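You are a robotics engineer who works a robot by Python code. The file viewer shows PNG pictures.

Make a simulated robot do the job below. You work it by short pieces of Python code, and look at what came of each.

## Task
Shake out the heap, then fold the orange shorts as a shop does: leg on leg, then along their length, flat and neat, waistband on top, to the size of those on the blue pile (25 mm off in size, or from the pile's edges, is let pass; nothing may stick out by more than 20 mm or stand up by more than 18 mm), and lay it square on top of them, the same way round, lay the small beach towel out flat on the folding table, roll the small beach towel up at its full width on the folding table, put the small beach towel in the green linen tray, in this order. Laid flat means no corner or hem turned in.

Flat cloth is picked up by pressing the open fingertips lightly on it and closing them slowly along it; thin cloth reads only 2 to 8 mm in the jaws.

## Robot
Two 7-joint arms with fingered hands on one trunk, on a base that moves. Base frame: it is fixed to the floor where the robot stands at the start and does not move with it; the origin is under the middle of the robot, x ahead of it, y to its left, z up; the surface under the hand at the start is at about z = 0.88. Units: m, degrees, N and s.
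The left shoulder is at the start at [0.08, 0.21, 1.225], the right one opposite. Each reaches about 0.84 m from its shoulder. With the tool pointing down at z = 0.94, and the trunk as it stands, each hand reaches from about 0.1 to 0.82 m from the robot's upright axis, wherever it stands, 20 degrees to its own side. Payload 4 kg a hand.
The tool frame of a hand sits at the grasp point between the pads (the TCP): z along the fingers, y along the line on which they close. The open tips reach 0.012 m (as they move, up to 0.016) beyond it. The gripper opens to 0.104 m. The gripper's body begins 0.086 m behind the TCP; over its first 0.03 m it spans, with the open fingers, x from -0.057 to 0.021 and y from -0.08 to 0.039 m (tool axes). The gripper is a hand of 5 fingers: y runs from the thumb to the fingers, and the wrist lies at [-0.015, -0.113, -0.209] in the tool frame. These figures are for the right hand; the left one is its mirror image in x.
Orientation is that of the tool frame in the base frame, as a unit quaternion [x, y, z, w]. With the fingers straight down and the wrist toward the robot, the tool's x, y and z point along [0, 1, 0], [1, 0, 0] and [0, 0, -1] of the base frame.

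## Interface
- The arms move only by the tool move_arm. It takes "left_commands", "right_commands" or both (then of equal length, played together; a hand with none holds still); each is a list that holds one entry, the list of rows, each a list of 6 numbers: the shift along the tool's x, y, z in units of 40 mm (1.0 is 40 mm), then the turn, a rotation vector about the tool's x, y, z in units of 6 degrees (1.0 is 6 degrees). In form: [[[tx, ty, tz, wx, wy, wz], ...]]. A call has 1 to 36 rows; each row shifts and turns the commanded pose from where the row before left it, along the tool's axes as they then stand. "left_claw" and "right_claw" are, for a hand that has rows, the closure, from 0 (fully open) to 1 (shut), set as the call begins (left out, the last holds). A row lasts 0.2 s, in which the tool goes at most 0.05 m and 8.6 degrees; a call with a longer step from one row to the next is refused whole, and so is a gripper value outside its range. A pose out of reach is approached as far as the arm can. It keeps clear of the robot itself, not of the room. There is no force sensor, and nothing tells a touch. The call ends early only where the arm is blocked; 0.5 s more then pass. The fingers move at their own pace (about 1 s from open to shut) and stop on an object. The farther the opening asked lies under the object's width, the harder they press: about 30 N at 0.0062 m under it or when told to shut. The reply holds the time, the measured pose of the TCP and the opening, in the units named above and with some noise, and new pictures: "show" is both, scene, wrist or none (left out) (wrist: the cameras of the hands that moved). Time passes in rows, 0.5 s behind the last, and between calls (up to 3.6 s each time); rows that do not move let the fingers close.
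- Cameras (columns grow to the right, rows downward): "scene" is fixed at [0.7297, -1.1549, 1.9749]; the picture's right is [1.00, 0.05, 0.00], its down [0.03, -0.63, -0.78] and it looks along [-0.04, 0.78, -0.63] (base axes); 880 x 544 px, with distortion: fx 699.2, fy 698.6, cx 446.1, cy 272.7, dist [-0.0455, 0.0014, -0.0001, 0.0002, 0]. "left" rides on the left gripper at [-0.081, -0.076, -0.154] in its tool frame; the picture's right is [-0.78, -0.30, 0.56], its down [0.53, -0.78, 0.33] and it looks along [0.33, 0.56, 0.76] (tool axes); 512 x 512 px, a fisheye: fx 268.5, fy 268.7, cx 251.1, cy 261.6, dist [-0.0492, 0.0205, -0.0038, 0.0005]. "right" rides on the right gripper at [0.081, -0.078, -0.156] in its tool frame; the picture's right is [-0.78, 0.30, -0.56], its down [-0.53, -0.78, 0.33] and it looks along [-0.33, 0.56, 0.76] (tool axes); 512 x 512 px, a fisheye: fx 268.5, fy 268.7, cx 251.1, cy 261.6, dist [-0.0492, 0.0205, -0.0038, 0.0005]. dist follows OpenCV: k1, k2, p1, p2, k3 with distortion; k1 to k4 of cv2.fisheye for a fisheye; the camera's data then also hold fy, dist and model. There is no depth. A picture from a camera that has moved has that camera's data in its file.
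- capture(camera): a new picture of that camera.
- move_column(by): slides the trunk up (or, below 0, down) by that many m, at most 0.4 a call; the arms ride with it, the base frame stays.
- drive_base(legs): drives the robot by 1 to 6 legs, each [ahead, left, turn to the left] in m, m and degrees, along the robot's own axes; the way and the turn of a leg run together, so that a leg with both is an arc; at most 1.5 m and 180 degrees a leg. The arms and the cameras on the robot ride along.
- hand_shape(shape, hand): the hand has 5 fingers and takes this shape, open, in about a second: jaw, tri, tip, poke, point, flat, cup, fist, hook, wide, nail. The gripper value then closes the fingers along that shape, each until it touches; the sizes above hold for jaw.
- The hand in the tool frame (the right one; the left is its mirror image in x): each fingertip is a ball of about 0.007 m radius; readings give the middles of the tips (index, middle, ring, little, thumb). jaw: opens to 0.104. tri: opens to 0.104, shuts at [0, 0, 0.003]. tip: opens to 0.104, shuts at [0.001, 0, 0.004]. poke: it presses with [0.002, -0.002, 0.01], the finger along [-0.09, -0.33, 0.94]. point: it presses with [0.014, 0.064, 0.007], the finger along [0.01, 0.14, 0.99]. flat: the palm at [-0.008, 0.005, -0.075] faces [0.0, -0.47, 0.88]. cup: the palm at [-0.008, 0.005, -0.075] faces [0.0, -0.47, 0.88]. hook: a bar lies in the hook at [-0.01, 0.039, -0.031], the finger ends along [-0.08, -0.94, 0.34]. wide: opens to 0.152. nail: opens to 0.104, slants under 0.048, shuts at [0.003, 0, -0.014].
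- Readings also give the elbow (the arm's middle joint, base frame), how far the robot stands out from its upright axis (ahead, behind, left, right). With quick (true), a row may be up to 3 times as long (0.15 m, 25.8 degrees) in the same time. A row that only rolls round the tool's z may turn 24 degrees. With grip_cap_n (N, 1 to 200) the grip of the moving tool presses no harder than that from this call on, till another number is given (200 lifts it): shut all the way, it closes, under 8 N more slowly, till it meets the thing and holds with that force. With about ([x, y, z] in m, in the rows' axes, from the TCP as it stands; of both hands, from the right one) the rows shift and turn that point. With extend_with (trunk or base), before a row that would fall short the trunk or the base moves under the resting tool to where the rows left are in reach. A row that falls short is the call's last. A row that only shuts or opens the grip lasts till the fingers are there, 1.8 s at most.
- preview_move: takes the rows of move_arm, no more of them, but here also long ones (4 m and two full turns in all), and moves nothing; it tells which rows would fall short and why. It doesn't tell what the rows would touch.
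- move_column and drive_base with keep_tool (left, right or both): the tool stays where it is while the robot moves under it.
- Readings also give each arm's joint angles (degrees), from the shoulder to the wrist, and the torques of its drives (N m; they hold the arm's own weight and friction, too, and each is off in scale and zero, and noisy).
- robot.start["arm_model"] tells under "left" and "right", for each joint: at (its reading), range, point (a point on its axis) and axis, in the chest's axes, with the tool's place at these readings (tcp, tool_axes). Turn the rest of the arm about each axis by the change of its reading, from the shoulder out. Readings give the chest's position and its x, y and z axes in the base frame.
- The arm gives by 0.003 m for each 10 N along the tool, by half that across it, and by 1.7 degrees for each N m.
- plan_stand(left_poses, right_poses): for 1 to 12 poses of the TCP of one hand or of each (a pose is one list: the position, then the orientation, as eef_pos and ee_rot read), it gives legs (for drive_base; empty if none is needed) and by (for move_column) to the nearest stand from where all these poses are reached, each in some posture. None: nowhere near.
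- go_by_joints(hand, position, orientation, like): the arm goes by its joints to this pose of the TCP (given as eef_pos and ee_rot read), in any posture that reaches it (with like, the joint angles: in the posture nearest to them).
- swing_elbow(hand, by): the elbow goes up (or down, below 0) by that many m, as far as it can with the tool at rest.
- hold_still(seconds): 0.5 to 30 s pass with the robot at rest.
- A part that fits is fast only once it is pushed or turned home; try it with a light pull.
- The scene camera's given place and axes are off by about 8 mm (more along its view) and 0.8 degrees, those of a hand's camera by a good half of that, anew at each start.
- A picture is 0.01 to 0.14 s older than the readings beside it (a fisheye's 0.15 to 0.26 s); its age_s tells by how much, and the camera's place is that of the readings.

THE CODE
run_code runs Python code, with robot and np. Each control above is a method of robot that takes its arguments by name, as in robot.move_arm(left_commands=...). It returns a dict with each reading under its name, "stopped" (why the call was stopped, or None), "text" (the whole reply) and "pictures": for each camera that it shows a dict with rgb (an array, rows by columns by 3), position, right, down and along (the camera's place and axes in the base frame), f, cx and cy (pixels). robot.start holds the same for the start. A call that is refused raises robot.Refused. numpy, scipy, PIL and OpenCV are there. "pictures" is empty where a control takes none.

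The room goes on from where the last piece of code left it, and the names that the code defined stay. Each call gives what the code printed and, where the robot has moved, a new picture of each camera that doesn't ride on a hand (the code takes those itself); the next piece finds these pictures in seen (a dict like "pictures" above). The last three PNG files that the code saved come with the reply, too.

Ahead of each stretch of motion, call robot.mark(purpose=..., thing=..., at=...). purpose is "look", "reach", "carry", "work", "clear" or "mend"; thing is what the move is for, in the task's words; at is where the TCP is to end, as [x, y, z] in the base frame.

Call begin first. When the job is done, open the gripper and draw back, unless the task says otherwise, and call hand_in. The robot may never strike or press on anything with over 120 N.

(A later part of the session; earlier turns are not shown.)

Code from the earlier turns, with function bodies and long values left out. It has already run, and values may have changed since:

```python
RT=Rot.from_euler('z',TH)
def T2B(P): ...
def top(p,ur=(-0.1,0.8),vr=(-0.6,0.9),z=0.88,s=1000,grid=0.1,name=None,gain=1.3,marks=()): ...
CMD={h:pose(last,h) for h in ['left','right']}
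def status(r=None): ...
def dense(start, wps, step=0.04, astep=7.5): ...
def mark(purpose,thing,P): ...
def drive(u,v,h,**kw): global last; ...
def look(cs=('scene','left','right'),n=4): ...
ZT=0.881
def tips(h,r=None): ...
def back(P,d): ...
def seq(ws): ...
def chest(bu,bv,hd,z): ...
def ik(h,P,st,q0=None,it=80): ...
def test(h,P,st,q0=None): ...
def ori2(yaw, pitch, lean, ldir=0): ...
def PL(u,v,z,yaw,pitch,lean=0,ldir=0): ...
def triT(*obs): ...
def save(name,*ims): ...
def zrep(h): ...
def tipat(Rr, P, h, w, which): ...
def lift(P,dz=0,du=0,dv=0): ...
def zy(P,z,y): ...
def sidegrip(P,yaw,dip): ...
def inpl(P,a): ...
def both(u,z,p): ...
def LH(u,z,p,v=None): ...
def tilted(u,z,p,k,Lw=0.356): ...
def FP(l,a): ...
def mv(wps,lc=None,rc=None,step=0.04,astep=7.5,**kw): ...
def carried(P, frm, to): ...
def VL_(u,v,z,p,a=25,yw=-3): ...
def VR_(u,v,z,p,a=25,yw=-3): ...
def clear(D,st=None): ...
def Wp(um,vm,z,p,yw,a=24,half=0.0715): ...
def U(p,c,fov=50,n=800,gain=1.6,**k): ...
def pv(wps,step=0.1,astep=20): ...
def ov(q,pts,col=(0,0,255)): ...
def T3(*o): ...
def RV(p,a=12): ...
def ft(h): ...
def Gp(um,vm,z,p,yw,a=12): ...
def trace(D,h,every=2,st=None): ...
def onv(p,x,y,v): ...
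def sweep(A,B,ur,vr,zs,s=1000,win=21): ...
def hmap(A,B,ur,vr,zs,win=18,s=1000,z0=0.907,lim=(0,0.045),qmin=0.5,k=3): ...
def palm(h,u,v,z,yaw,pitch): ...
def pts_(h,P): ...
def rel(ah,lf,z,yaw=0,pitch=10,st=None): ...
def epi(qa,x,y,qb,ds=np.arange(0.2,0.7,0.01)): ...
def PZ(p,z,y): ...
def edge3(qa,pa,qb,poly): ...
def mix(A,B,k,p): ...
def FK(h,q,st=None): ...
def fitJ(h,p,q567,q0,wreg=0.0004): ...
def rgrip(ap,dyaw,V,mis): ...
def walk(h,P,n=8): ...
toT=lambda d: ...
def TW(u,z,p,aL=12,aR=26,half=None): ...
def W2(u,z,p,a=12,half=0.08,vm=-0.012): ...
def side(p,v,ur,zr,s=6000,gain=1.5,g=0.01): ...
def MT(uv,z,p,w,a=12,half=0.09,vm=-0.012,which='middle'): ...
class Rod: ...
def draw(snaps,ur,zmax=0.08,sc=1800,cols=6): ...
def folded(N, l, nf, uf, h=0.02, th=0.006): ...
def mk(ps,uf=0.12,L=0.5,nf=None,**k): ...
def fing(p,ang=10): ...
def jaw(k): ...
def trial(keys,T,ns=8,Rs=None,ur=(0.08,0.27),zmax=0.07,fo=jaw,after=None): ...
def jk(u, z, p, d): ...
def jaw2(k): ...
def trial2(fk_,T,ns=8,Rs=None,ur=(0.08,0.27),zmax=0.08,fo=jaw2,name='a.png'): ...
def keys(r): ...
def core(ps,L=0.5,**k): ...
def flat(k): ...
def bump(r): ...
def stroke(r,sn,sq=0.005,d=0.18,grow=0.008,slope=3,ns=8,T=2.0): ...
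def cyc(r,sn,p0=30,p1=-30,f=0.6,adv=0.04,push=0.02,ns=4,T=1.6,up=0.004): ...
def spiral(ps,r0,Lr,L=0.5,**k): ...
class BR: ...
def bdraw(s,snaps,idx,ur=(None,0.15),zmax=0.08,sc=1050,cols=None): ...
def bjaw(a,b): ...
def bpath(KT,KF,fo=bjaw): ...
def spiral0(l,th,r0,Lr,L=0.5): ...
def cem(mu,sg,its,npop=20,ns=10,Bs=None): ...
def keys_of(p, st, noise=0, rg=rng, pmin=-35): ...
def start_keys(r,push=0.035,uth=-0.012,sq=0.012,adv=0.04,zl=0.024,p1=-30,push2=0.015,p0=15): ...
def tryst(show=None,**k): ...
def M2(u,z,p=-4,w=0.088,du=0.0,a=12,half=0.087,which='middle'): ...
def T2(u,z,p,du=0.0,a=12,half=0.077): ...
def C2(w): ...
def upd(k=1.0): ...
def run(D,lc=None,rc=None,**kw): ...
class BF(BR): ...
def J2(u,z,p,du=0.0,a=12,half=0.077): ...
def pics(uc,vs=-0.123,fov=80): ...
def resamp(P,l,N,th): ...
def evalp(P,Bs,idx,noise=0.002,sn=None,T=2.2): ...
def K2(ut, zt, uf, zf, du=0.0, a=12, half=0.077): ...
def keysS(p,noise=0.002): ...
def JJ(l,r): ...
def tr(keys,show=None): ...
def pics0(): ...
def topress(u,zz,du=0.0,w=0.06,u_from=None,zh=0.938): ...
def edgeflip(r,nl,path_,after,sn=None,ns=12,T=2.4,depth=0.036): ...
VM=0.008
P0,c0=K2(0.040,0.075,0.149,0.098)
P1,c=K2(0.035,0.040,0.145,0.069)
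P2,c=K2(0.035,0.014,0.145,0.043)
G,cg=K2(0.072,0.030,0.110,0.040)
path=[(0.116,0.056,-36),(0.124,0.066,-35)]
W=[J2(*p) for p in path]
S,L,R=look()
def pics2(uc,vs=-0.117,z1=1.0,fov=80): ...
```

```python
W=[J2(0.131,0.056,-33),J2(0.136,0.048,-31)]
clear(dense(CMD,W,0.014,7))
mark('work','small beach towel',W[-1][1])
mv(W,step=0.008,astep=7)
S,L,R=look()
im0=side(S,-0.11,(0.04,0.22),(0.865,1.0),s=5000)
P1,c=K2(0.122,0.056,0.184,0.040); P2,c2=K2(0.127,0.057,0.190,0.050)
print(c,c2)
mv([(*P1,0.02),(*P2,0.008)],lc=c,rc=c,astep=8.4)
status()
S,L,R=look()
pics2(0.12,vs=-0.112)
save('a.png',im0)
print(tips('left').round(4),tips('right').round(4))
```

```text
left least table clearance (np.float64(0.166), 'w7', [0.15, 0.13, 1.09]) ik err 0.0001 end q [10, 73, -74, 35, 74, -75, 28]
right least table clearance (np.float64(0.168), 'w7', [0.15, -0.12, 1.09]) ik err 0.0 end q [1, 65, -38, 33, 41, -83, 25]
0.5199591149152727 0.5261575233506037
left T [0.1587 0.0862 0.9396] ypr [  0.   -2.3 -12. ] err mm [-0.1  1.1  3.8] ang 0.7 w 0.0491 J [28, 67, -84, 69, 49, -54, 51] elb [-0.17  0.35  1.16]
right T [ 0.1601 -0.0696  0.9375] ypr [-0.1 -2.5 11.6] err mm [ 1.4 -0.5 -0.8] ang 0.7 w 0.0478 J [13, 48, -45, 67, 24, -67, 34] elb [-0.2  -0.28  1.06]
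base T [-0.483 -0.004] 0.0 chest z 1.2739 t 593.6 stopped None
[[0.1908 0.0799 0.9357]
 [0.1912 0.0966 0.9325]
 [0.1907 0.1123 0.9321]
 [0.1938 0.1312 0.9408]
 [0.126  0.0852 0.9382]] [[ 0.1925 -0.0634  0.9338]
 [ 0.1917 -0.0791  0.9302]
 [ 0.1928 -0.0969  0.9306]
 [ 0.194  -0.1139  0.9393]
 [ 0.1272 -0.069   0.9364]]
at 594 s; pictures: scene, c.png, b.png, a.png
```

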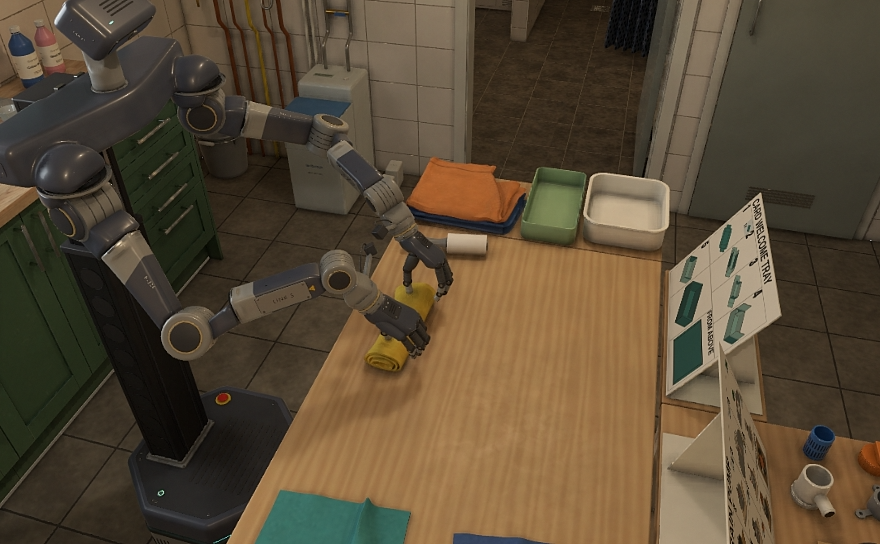

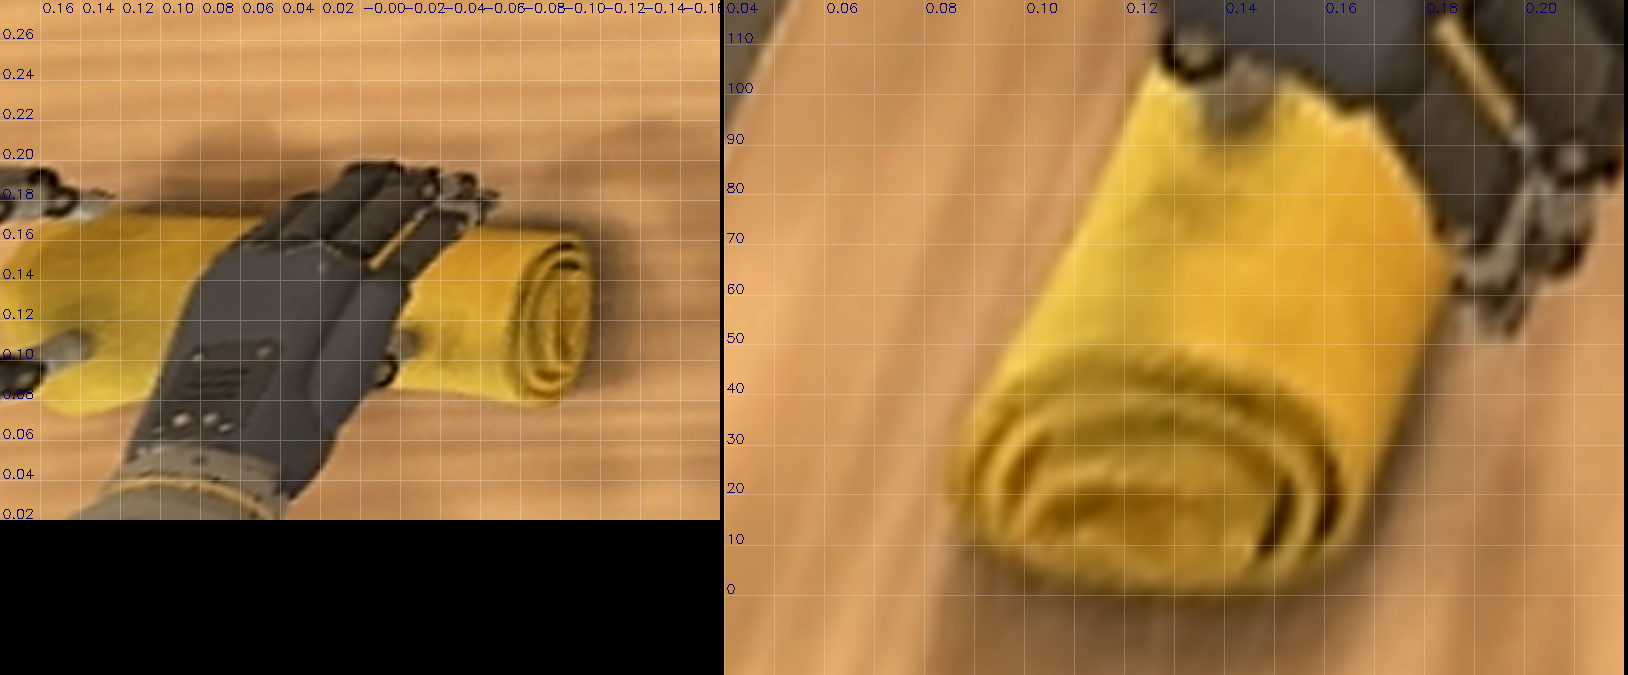

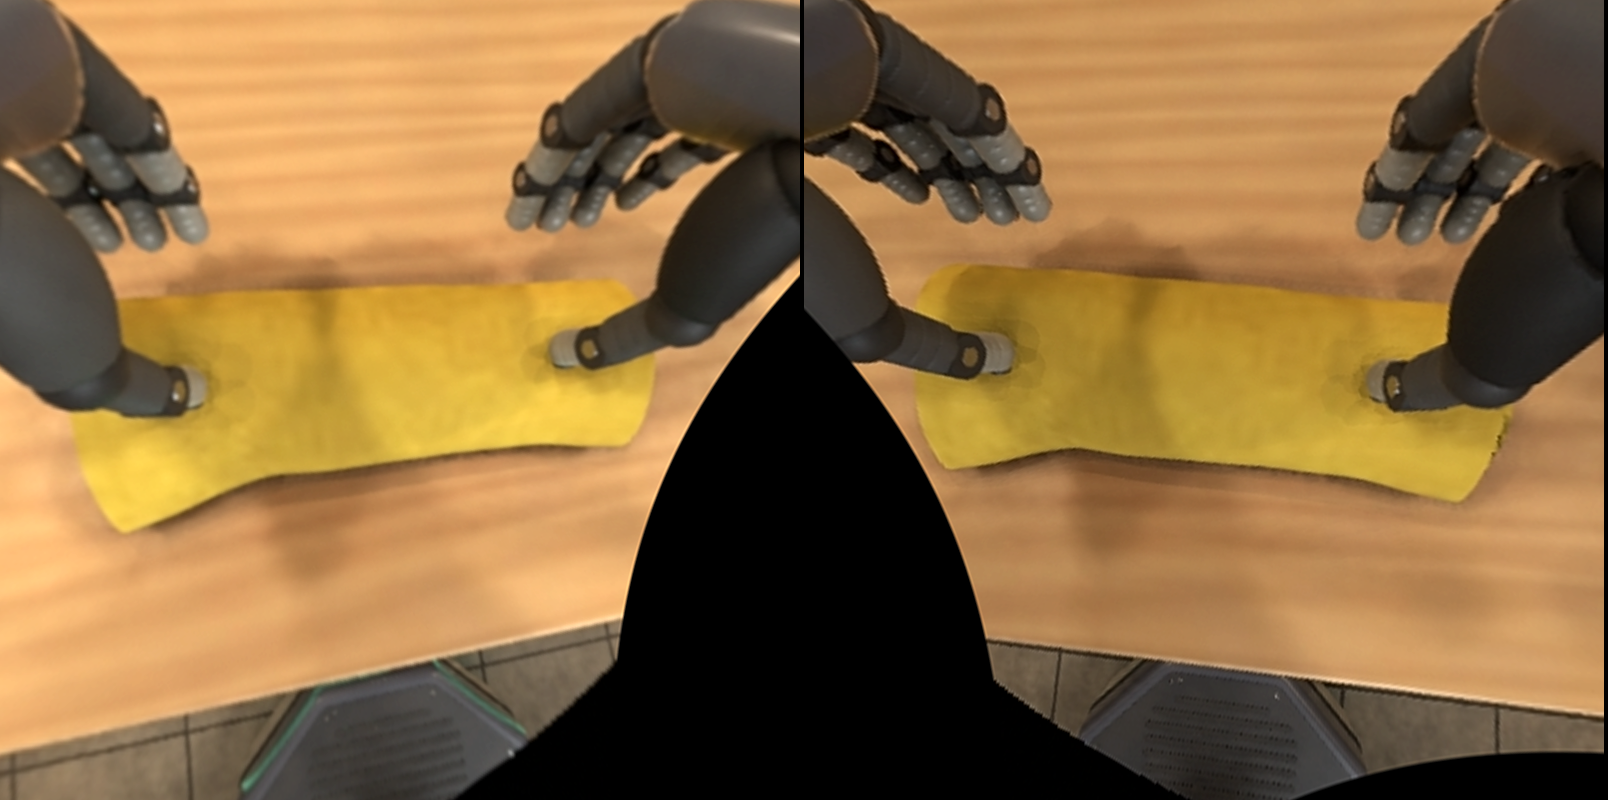

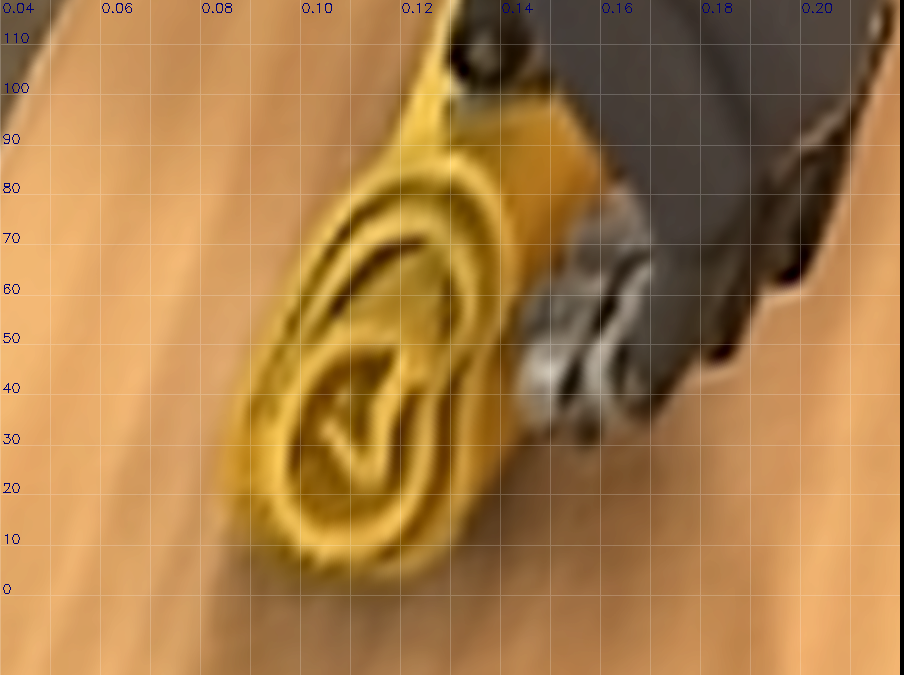

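```python
A_,H_=17,0.063
def G2(u,zabs,p=0,du=0.0,vm=None,yaw=0):
    vm=VM if vm is None else vm
    return C2(tuple(back(P,0.0035) for P in (VL_(u+du,vm+H_,zabs,p,A_,yaw),VR_(u-du,vm-H_,zabs,p,A_,yaw))))
P1,c=K2(0.122,0.078,0.185,0.073)
P2=G2(0.130,ZT+0.115,0,0.002)
D=dense(CMD,[(*P1,0.02),(*P2,0.025)],0.04,7.5);clear(D)
mark('clear','small beach towel',P2[1])
mv([(*P1,0.02),(*P2,0.025)])
last=robot.hold_still(seconds=1.5)
status()
S,L,R=look(n=4)
save('c.png',top(S,(0.02,0.26),(-0.18,0.20),0.905,2000,0.02,gain=1.4),side(S,-0.112,(0.04,0.22),(0.865,1.0),s=5000))
save('b.png',top(L,(0.04,0.22),(-0.16,0.18),0.905,2600,0.02,gain=1.2),top(R,(0.04,0.22),(-0.16,0.18),0.905,2600,0.02,gain=1.2))
save('a.png',top(S,(0.28,0.52),(0.40,0.76),0.945,2400,0.02,gain=1.4),top(S,(0.28,0.52),(0.40,0.76),0.885,2400,0.02,gain=1.4))
print(tips('left').round(4),tips('right').round(4))
```

```text
left least table clearance (np.float64(0.17), 'w7', [0.09, 0.13, 1.1]) ik err 0.0001 end q [33, 69, -82, 81, 49, -58, 56]
right least table clearance (np.float64(0.173), 'w7', [0.09, -0.12, 1.1]) ik err 0.0001 end q [16, 46, -44, 81, 26, -74, 37]
left T [0.1318 0.0753 1.0005] ypr [  0.2   0.9 -17. ] err mm [-0.2  3.3  4.2] ang 0.9 w 0.0491 J [34, 69, -82, 83, 48, -58, 57] elb [-0.18  0.38  1.16]
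right T [ 0.1279 -0.0566  0.9977] ypr [ 0.1  0.5 16.5] err mm [-0.1 -0.6 -1.1] ang 0.7 w 0.0481 J [16, 46, -43, 82, 24, -75, 38] elb [-0.21 -0.29  1.05]
base T [-0.483 -0.004] 0.0 chest z 1.2746 t 596.4 stopped None
[[0.1642 0.0689 0.999 ]
 [0.1647 0.0853 0.9943]
 [0.1642 0.1009 0.9926]
 [0.1668 0.1205 0.9997]
 [0.0993 0.074  0.9973]] [[ 0.1604 -0.0502  0.9962]
 [ 0.1599 -0.0656  0.9912]
 [ 0.161  -0.0833  0.9902]
 [ 0.1618 -0.101   0.9975]
 [ 0.095  -0.0559  0.9949]]
at 596 s; pictures: scene, c.png, b.png, a.png
```

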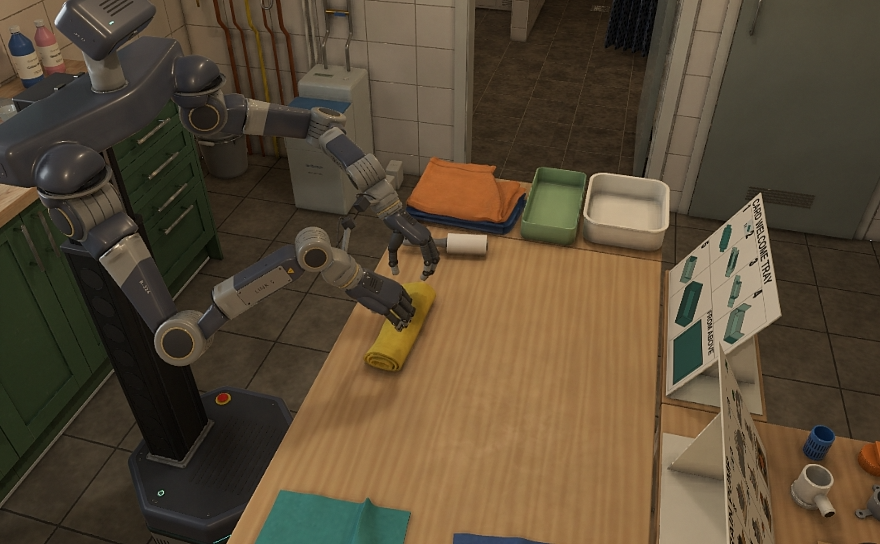

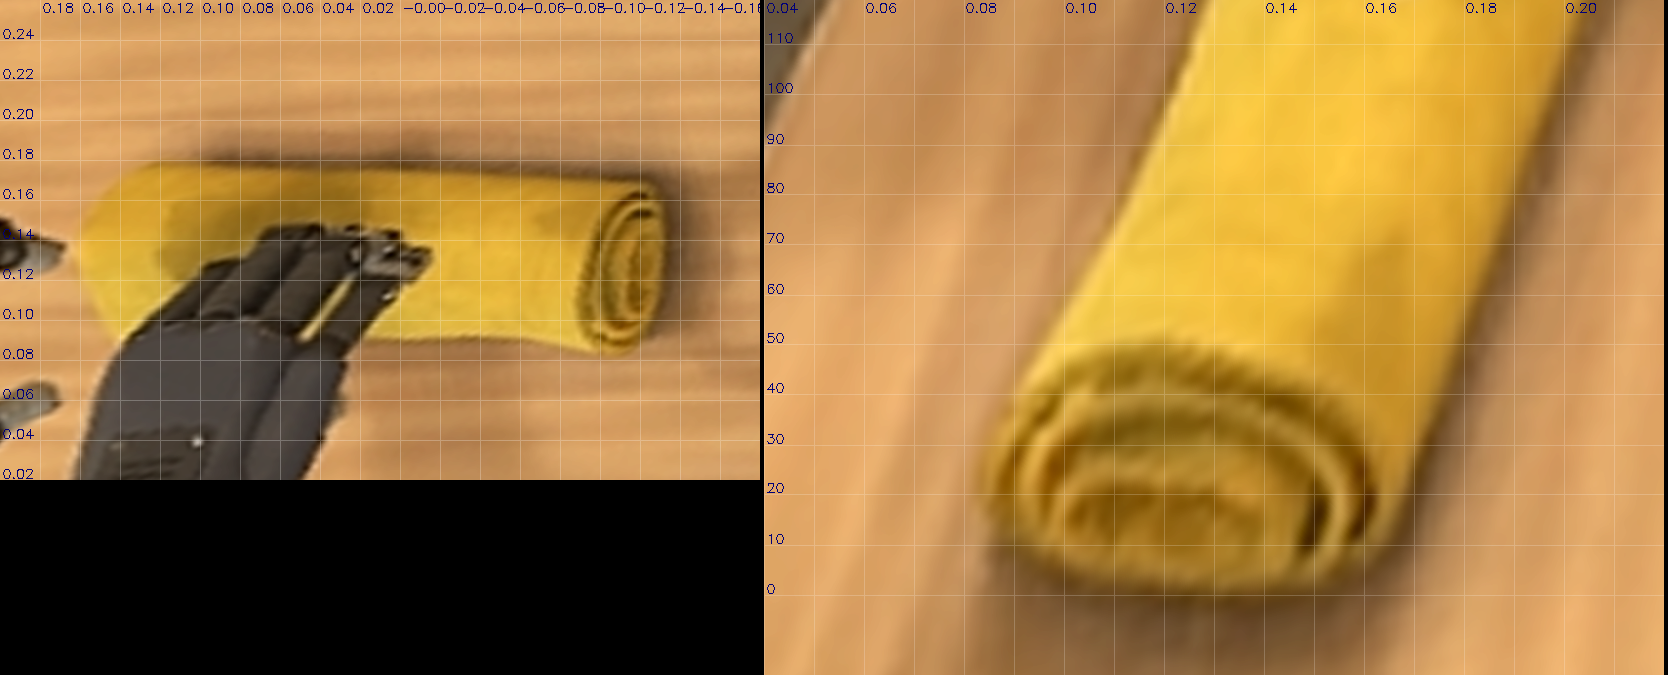

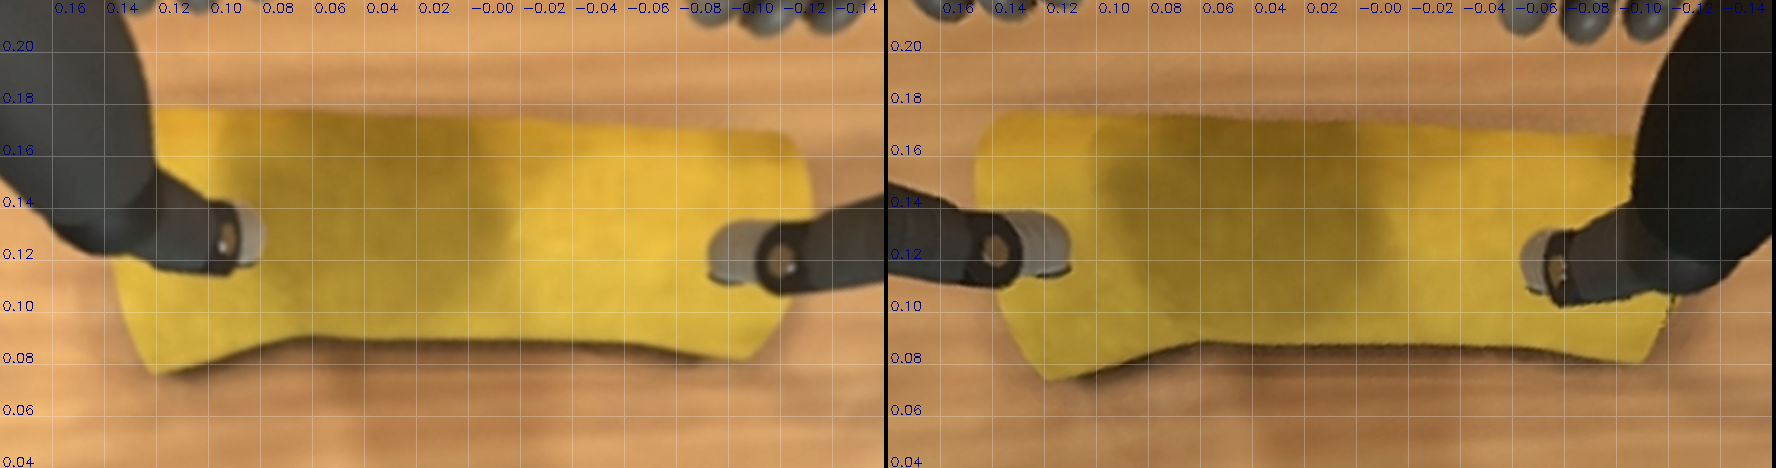

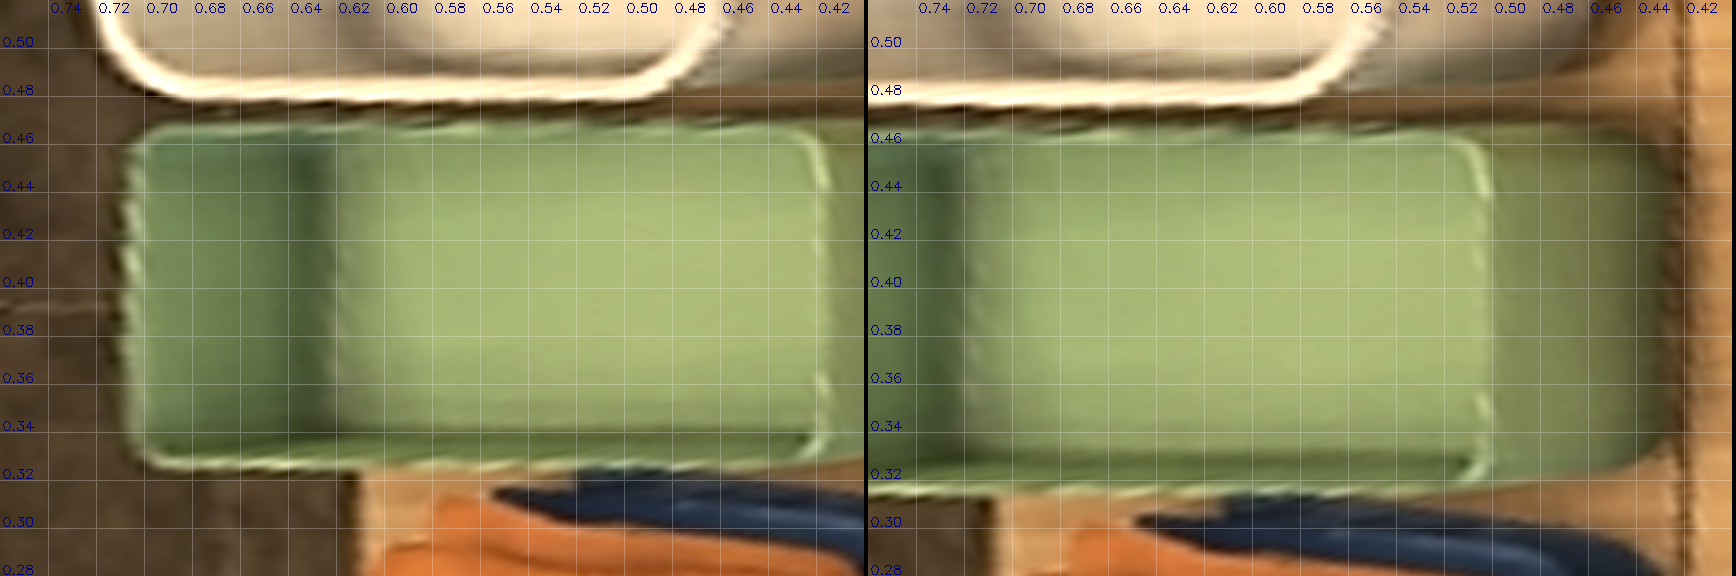

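```python
W=[(*G2(0.131,ZT+0.085,-4,0.002),0.011),(*G2(0.131,ZT+0.05,-9,0.002),0.02),(*G2(0.131,ZT+0.027,-10,0.002),0.012)]
clear(dense(CMD,W,0.04,7.5))
mark('reach','small beach towel',W[-1][1])
mv(W,lc=0.0,rc=0.0)
print(tips('left').round(4),tips('right').round(4))
S,L,R=look()
pics2(0.12,vs=-0.112)
```

```text
left least table clearance (np.float64(0.135), 'w7', [0.08, 0.13, 1.06]) ik err 0.0001 end q [27, 64, -83, 64, 57, -54, 47]
right least table clearance (np.float64(0.137), 'w7', [0.08, -0.12, 1.06]) ik err 0.0001 end q [12, 45, -43, 65, 30, -69, 33]
[[0.1928 0.0666 0.9031]
 [0.192  0.0834 0.8967]
 [0.1923 0.0994 0.8939]
 [0.1922 0.1213 0.9082]
 [0.0765 0.0735 0.9201]] [[ 0.1867 -0.0497  0.8993]
 [ 0.1877 -0.0663  0.8929]
 [ 0.1885 -0.0834  0.8921]
 [ 0.1883 -0.1036  0.9065]
 [ 0.0727 -0.0565  0.919 ]]
at 599 s; pictures: scene, c.png, b.png
```

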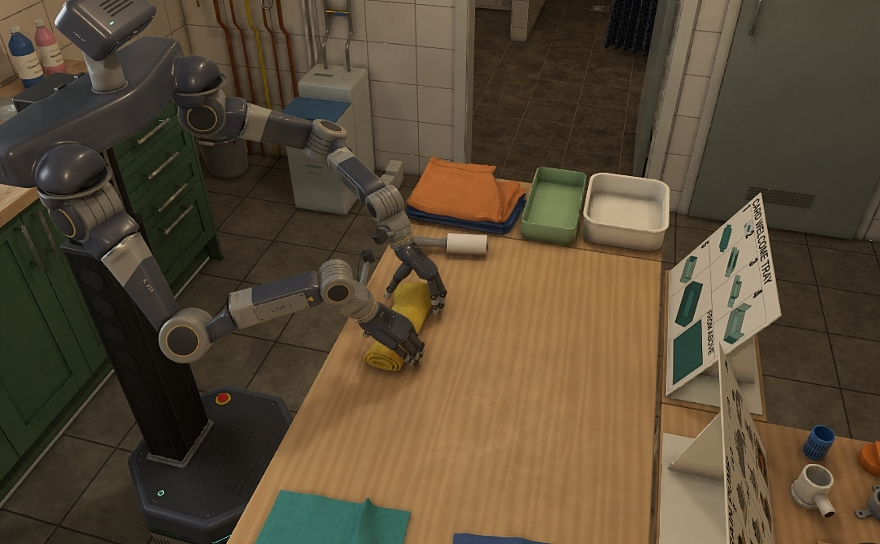

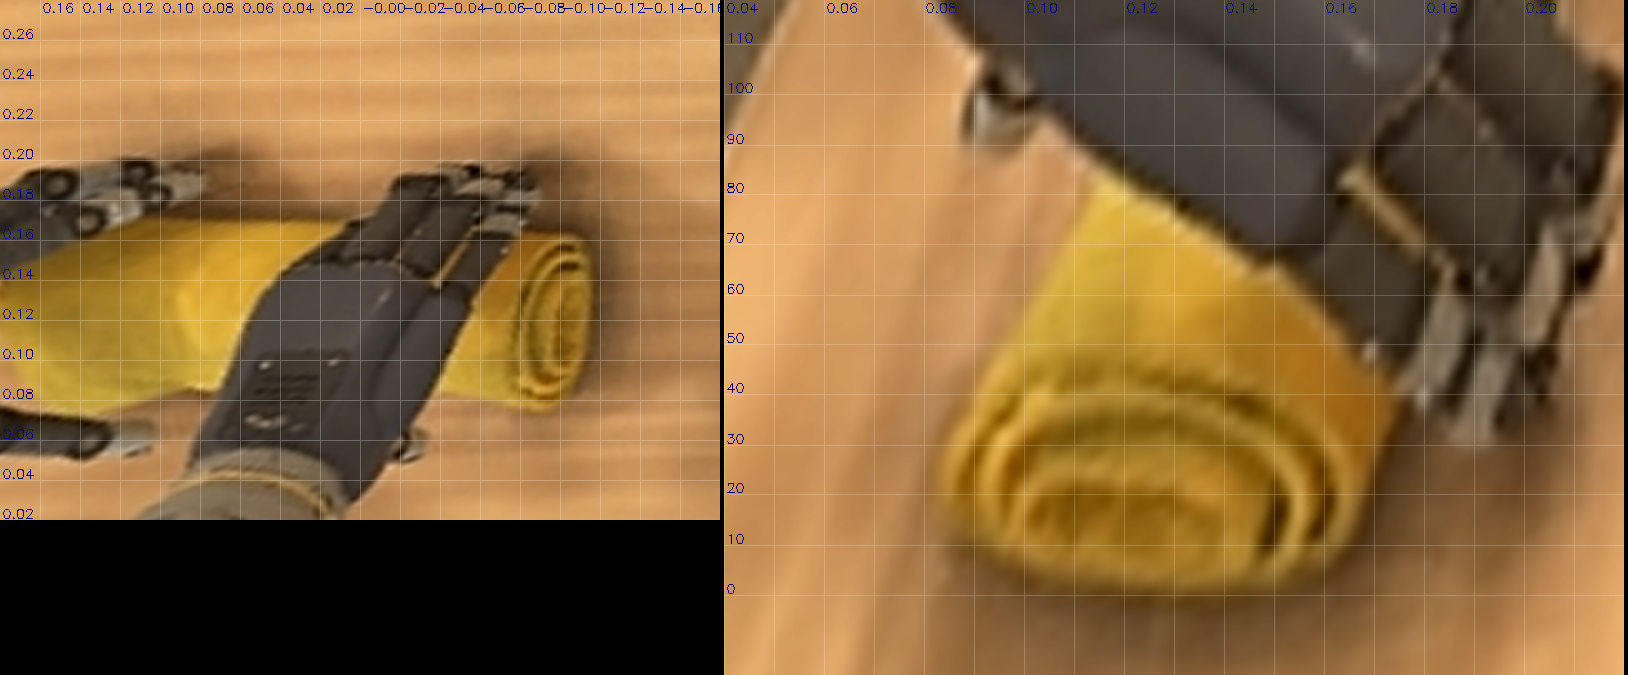

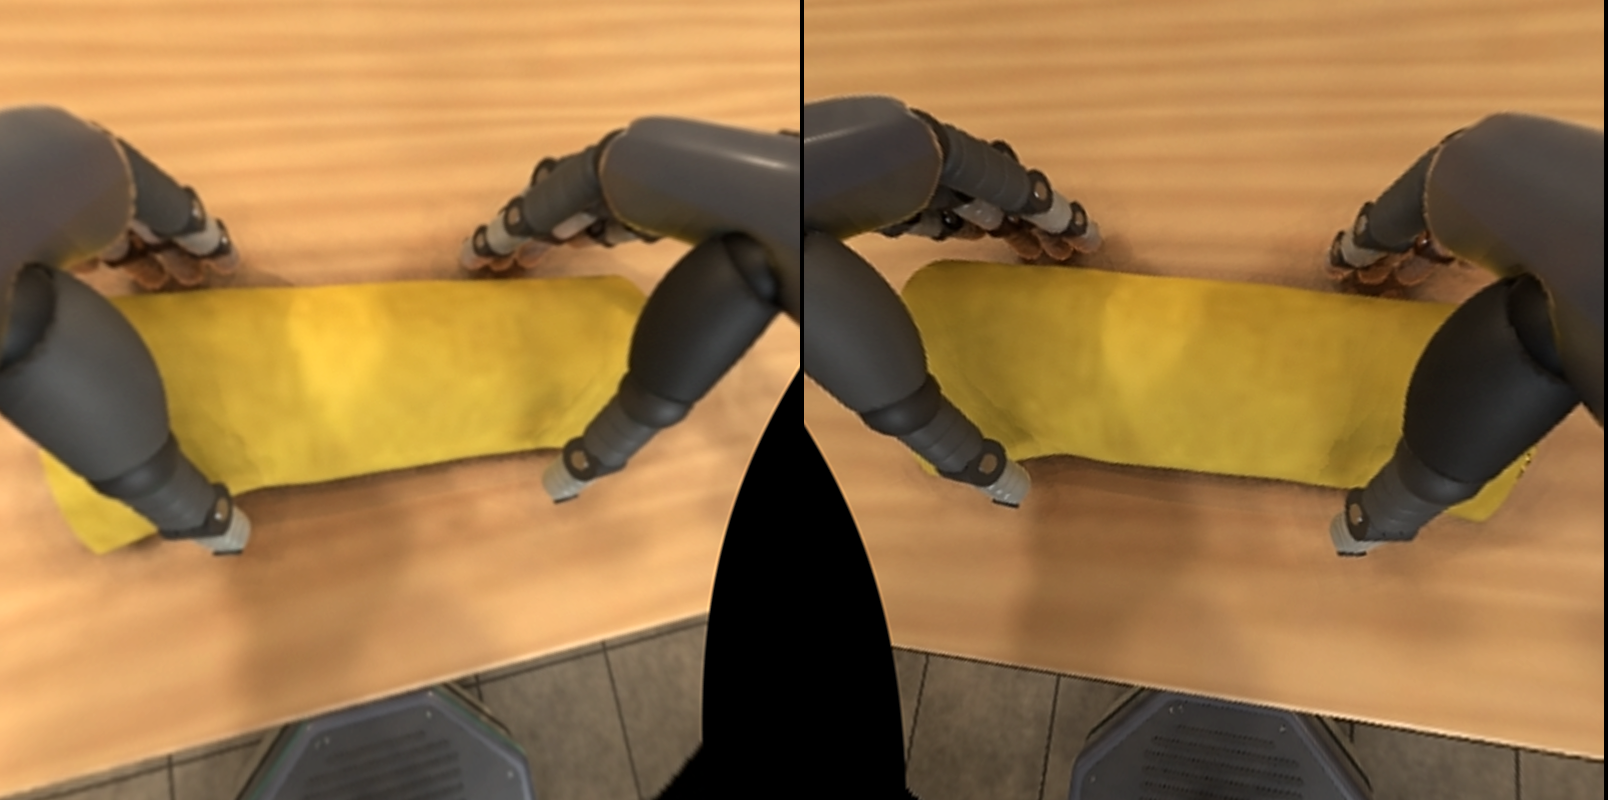

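```python
W=[G2(0.131,ZT+0.024,-5,0.002),G2(0.131,ZT+0.025,-4,0.002),G2(0.131,ZT+0.031,-4,0.002),G2(0.131,ZT+0.037,-4,0.001),G2(0.131,ZT+0.042,-4,0.0),G2(0.131,ZT+0.044,-4,0.0)]
mark('reach','small beach towel',W[-1][1])
mv(W,lc=0.76,rc=0.76)
status()
print(tips('left').round(4),tips('right').round(4))
S,L,R=look()
pics2(0.12,vs=-0.108)
```

```text
left T [0.1334 0.0732 0.9299] ypr [ -0.1  -3.2 -17.1] err mm [2.2 1.2 4.6] ang 0.8 w 0.0237 J [32, 64, -86, 74, 49, -52, 54] elb [-0.18  0.37  1.14]
right T [ 0.1306 -0.0562  0.9281] ypr [ 0.2 -3.7 16.8] err mm [-0.7 -0.2  0.3] ang 0.4 w 0.0242 J [15, 42, -44, 73, 25, -67, 35] elb [-0.22 -0.28  1.04]
base T [-0.483 -0.004] 0.0 chest z 1.2746 t 601.1 stopped None
[[0.1507 0.0663 0.9284]
 [0.1501 0.0824 0.9228]
 [0.1516 0.0987 0.9201]
 [0.1525 0.1175 0.927 ]
 [0.1233 0.0724 0.9302]] [[ 0.1482 -0.0498  0.9255]
 [ 0.1492 -0.066   0.9216]
 [ 0.1477 -0.0826  0.9178]
 [ 0.1499 -0.0987  0.926 ]
 [ 0.1217 -0.055   0.9296]]
at 602 s; pictures: scene, c.png, b.png
```

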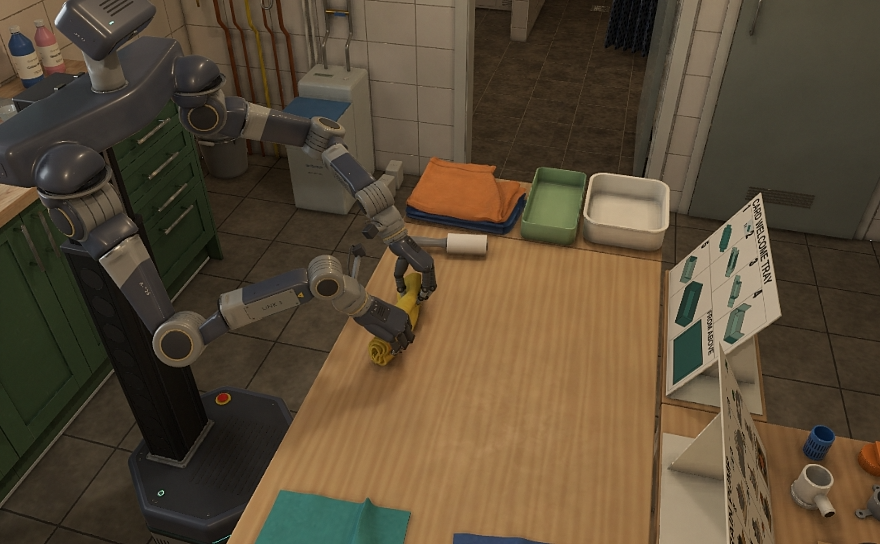

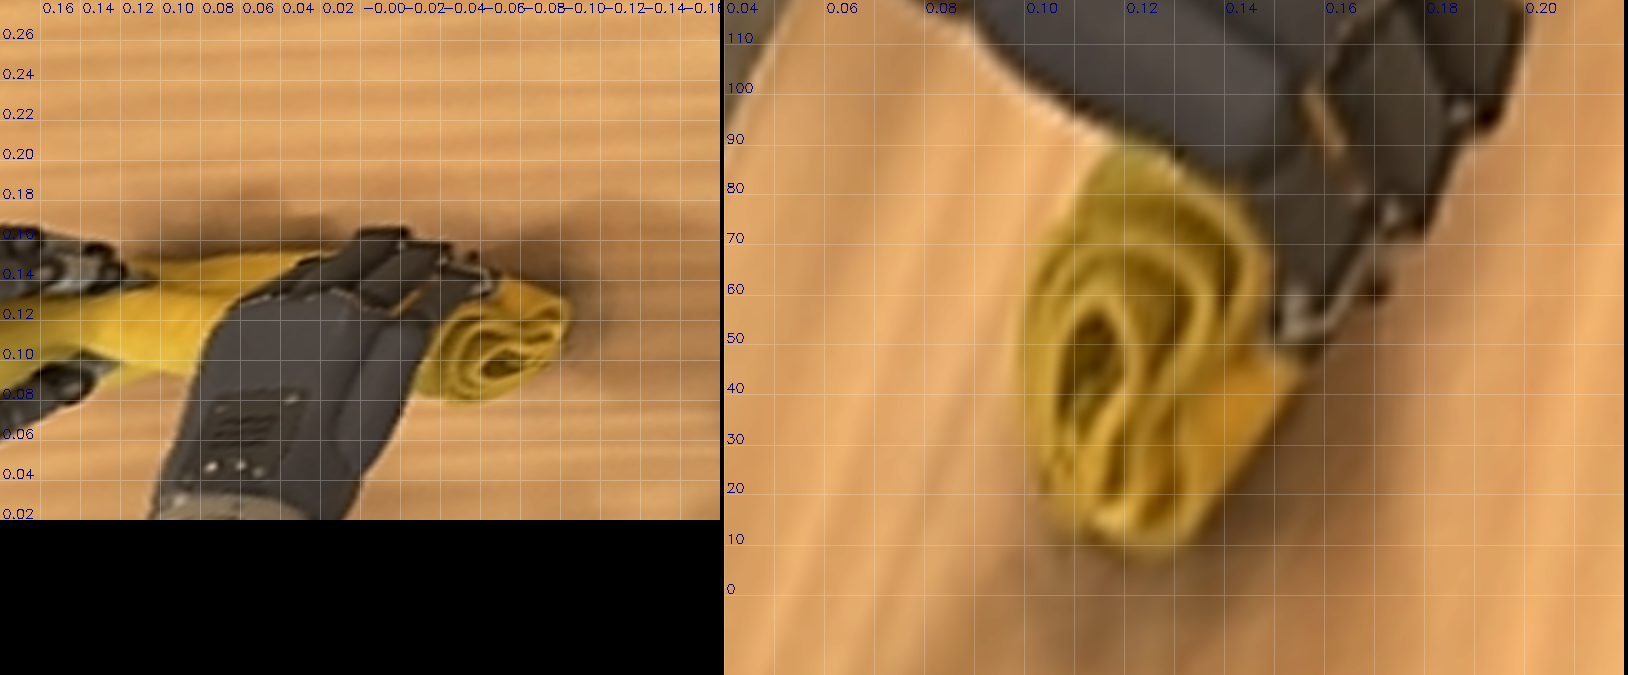

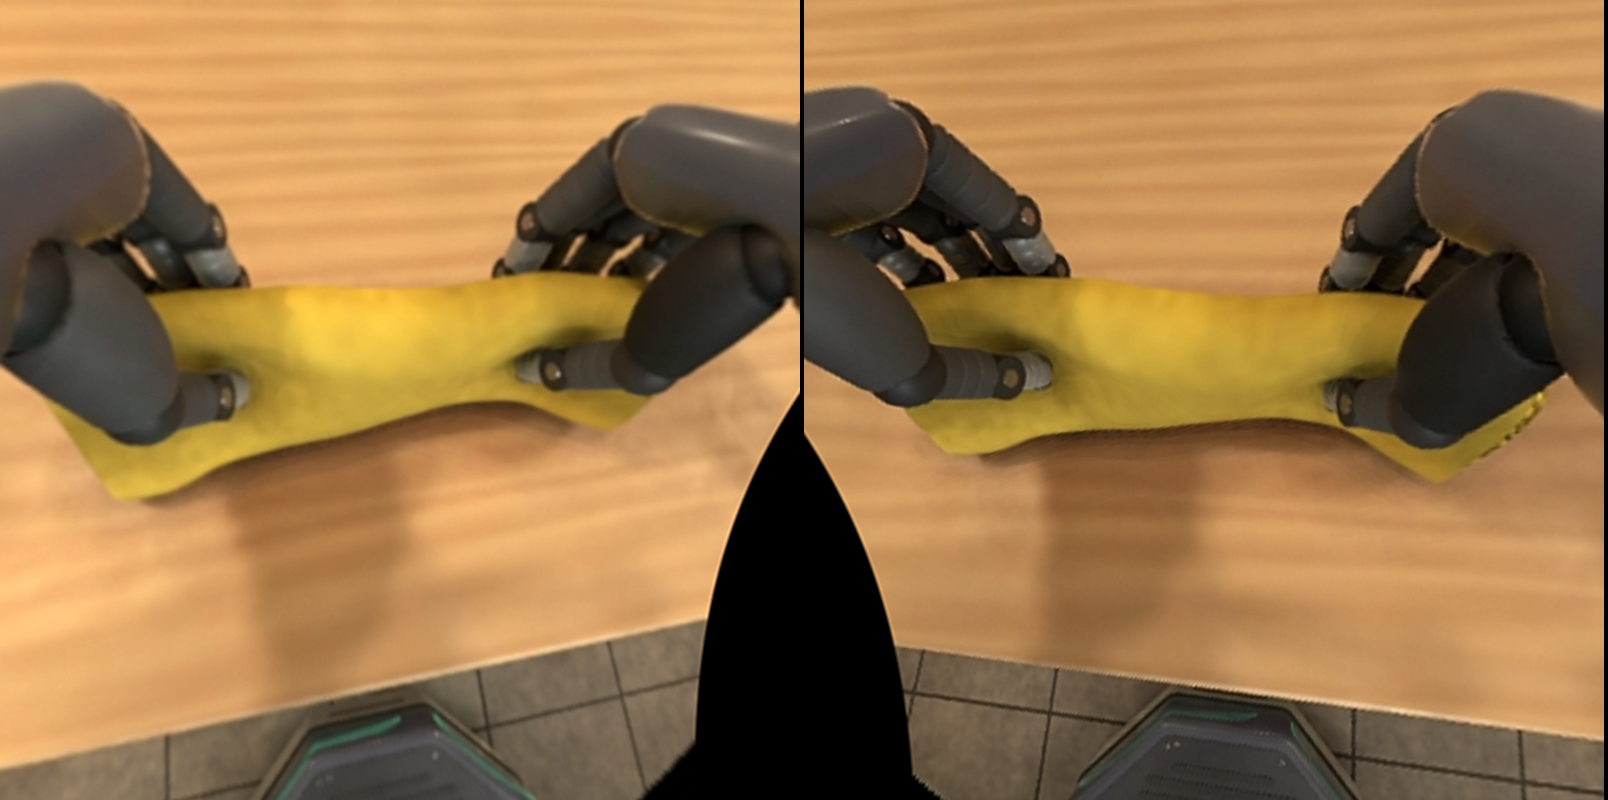

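```python
W=[(*G2(0.134,ZT+0.075,-3),0.012),(*G2(0.17,ZT+0.135,2),0.025),(*G2(0.225,ZT+0.16,6),0.028),(*G2(0.255,ZT+0.16,8),0.016)]
D=dense(CMD,W,0.04,7.5);clear(D)
for h,P in zip(['left','right'],G2(0.395,ZT+0.04,8,0,0.574)):
    print(h,test(h,P,(-0.345,0.562,0,1.275)))
mark('carry','small beach towel',W[-1][1])
mv(W)
status()
S,L,R=look()
save('c.png',side(S,-0.108,(0.17,0.35),(0.96,1.10),s=5000))
save('b.png',U(L,(0.255,0.0,1.02),fov=90,n=800,gain=1.3,up=RT.apply([0.7,0,0.7])),U(R,(0.255,0.0,1.02),fov=90,n=800,gain=1.3,up=RT.apply([0.7,0,0.7])))
```

```text
left least table clearance (np.float64(0.156), 'w7', [0.07, 0.13, 1.08]) ik err 0.0002 end q [19, 76, -76, 52, 58, -46, 41]
right least table clearance (np.float64(0.159), 'w7', [0.07, -0.12, 1.08]) ik err 0.0002 end q [6, 63, -38, 51, 31, -58, 29]
left [0.395 0.638 0.921] err 0.1 q [8, 56, -45, 40, 36, -39, 24] elbow [-0.03  0.82  1.1 ] wrist [0.25 0.71 1.1 ]
left [  8.26295079  56.40277279 -45.36044195  39.66549339  35.96720739
 -39.43647075  23.64801182]
right [0.395 0.51  0.924] err 0.1 q [5, 57, -46, 39, 34, -39, 27] elbow [-0.03  0.31  1.1 ] wrist [0.25 0.43 1.1 ]
right [  5.48791073  57.2149272  -45.70413381  38.6408582   33.9793499
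 -39.26205248  27.31408319]
left T [0.2558 0.0749 1.0463] ypr [  0.    8.9 -16.9] err mm [1.3 2.9 5. ] ang 0.9 w 0.0171 J [20, 76, -75, 55, 56, -47, 42] elb [-0.13  0.32  1.2 ]
right T [ 0.2554 -0.0553  1.0453] ypr [ 0.2  8.6 16.8] err mm [0.8 0.7 1.5] ang 0.7 w 0.0168 J [7, 63, -38, 53, 30, -58, 29] elb [-0.14 -0.26  1.12]
base T [-0.483 -0.004] 0.0 chest z 1.2754 t 605.3 stopped None
at 605 s; pictures: scene, c.png, b.png
```

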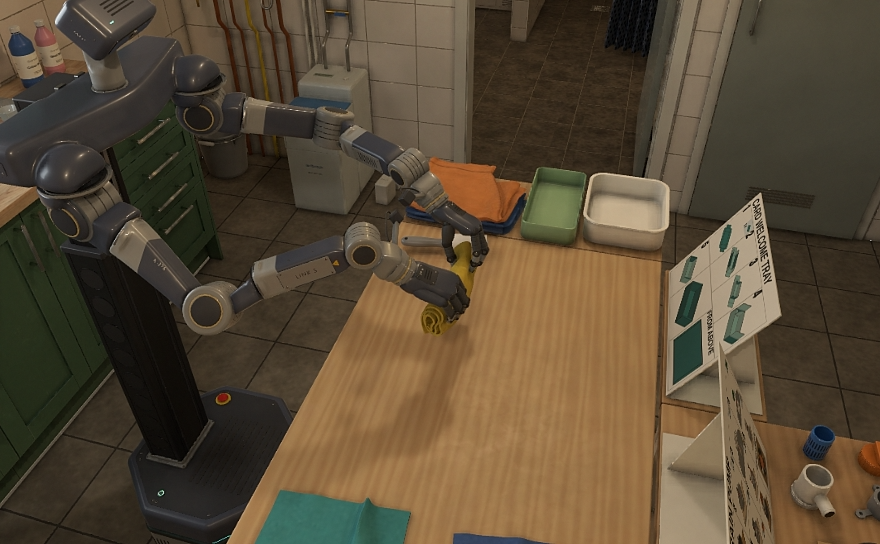

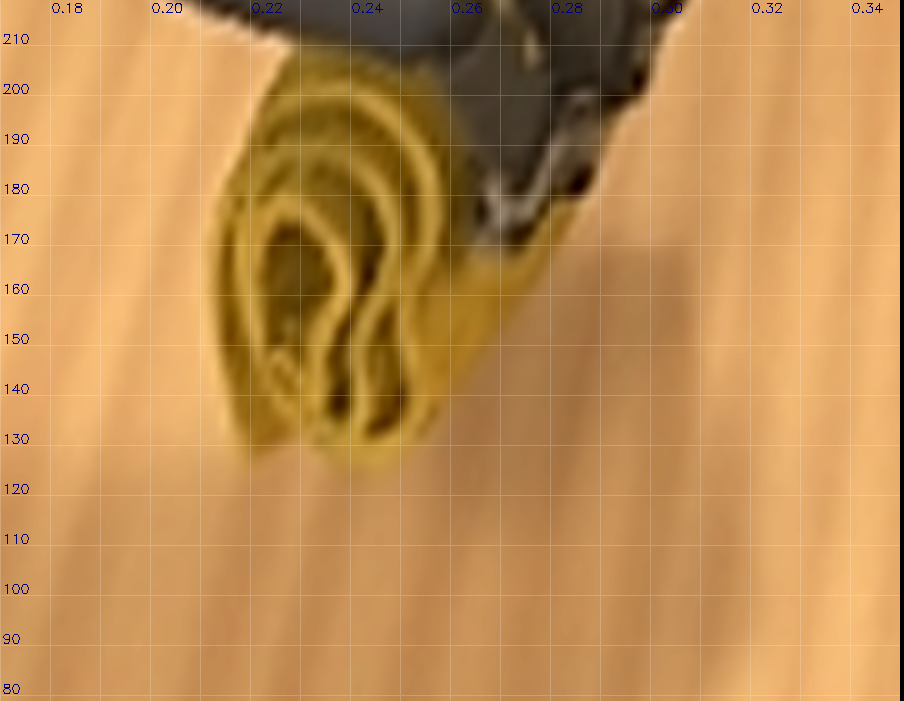

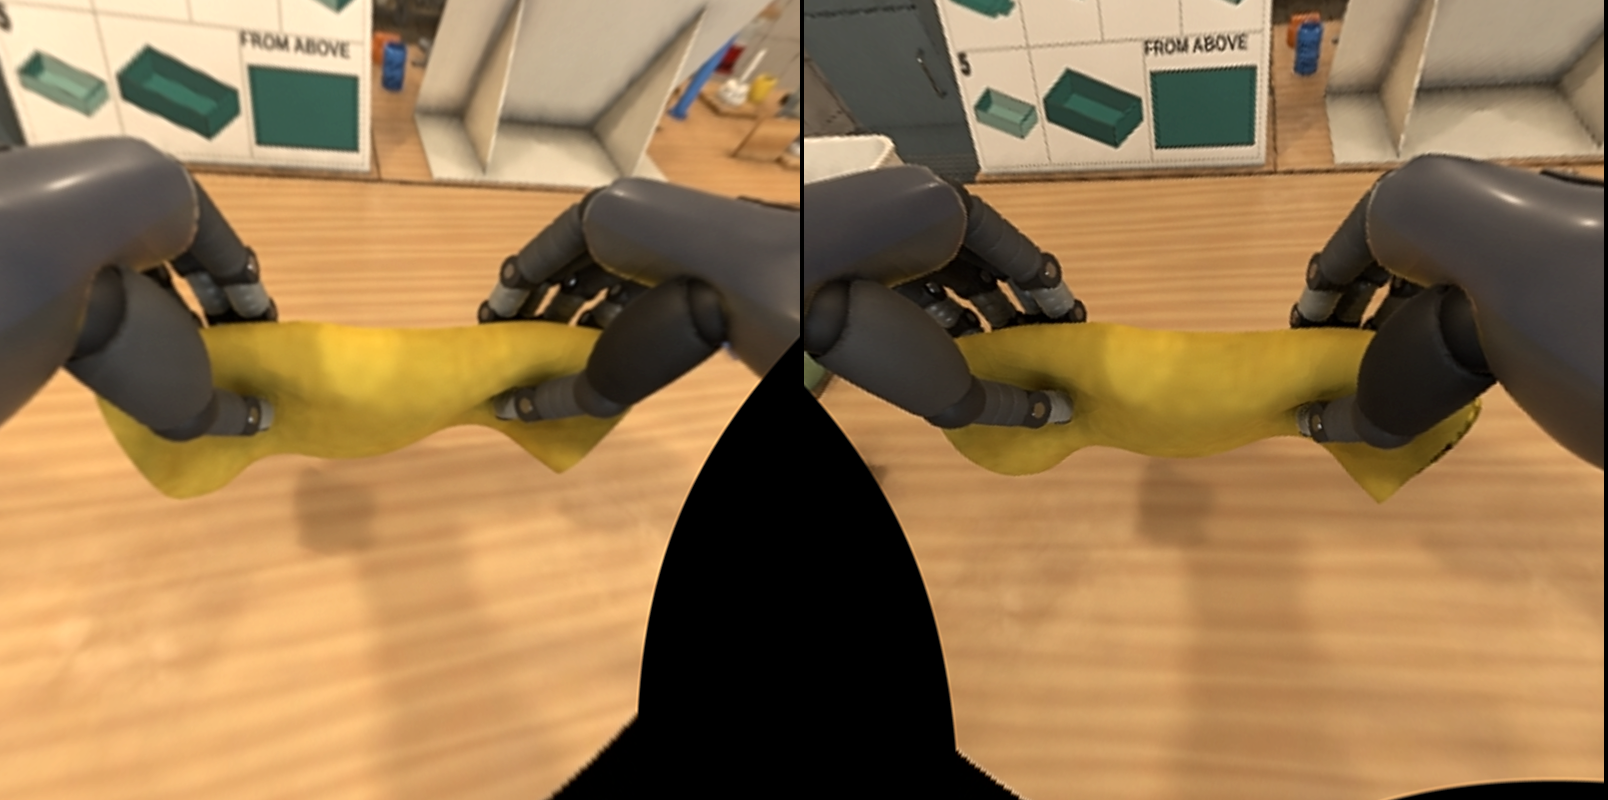

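```python
robot.mark(purpose='carry',thing='small beach towel',at=[round(float(x),3) for x in T2B(np.array([0.40,0.51,1.044]))])
drive(-0.337,0.561,0)
status()
S,L,R=look(n=3)
save('c.png',U(S,(0.39,0.57,0.96),fov=16,n=900,gain=1.4))
save('b.png',top(L,(0.26,0.54),(0.38,0.78),0.94,2200,0.02,gain=1.2),top(R,(0.26,0.54),(0.38,0.78),0.94,2200,0.02,gain=1.2))
save('a.png',U(L,(0.39,0.575,0.95),fov=100,n=800,gain=1.3,up=RT.apply([0.7,0,0.7])),U(R,(0.39,0.575,0.95),fov=100,n=800,gain=1.3,up=RT.apply([0.7,0,0.7])))
```

```text
left T [0.402  0.6434 1.0468] ypr [  0.4   8.8 -17. ] err mm [0. 0. 0.] ang 0.0 w 0.0171 J [20, 76, -75, 55, 55, -47, 42] elb [0.01 0.89 1.2 ]
right T [0.3988 0.5137 1.0455] ypr [ 0.5  8.3 16.7] err mm [0. 0. 0.] ang 0.0 w 0.0168 J [7, 63, -38, 53, 30, -59, 29] elb [0.   0.31 1.12]
base T [-0.331  0.559] 0.1 chest z 1.2758 t 608.8 stopped None
at 609 s; pictures: scene, c.png, b.png, a.png
```

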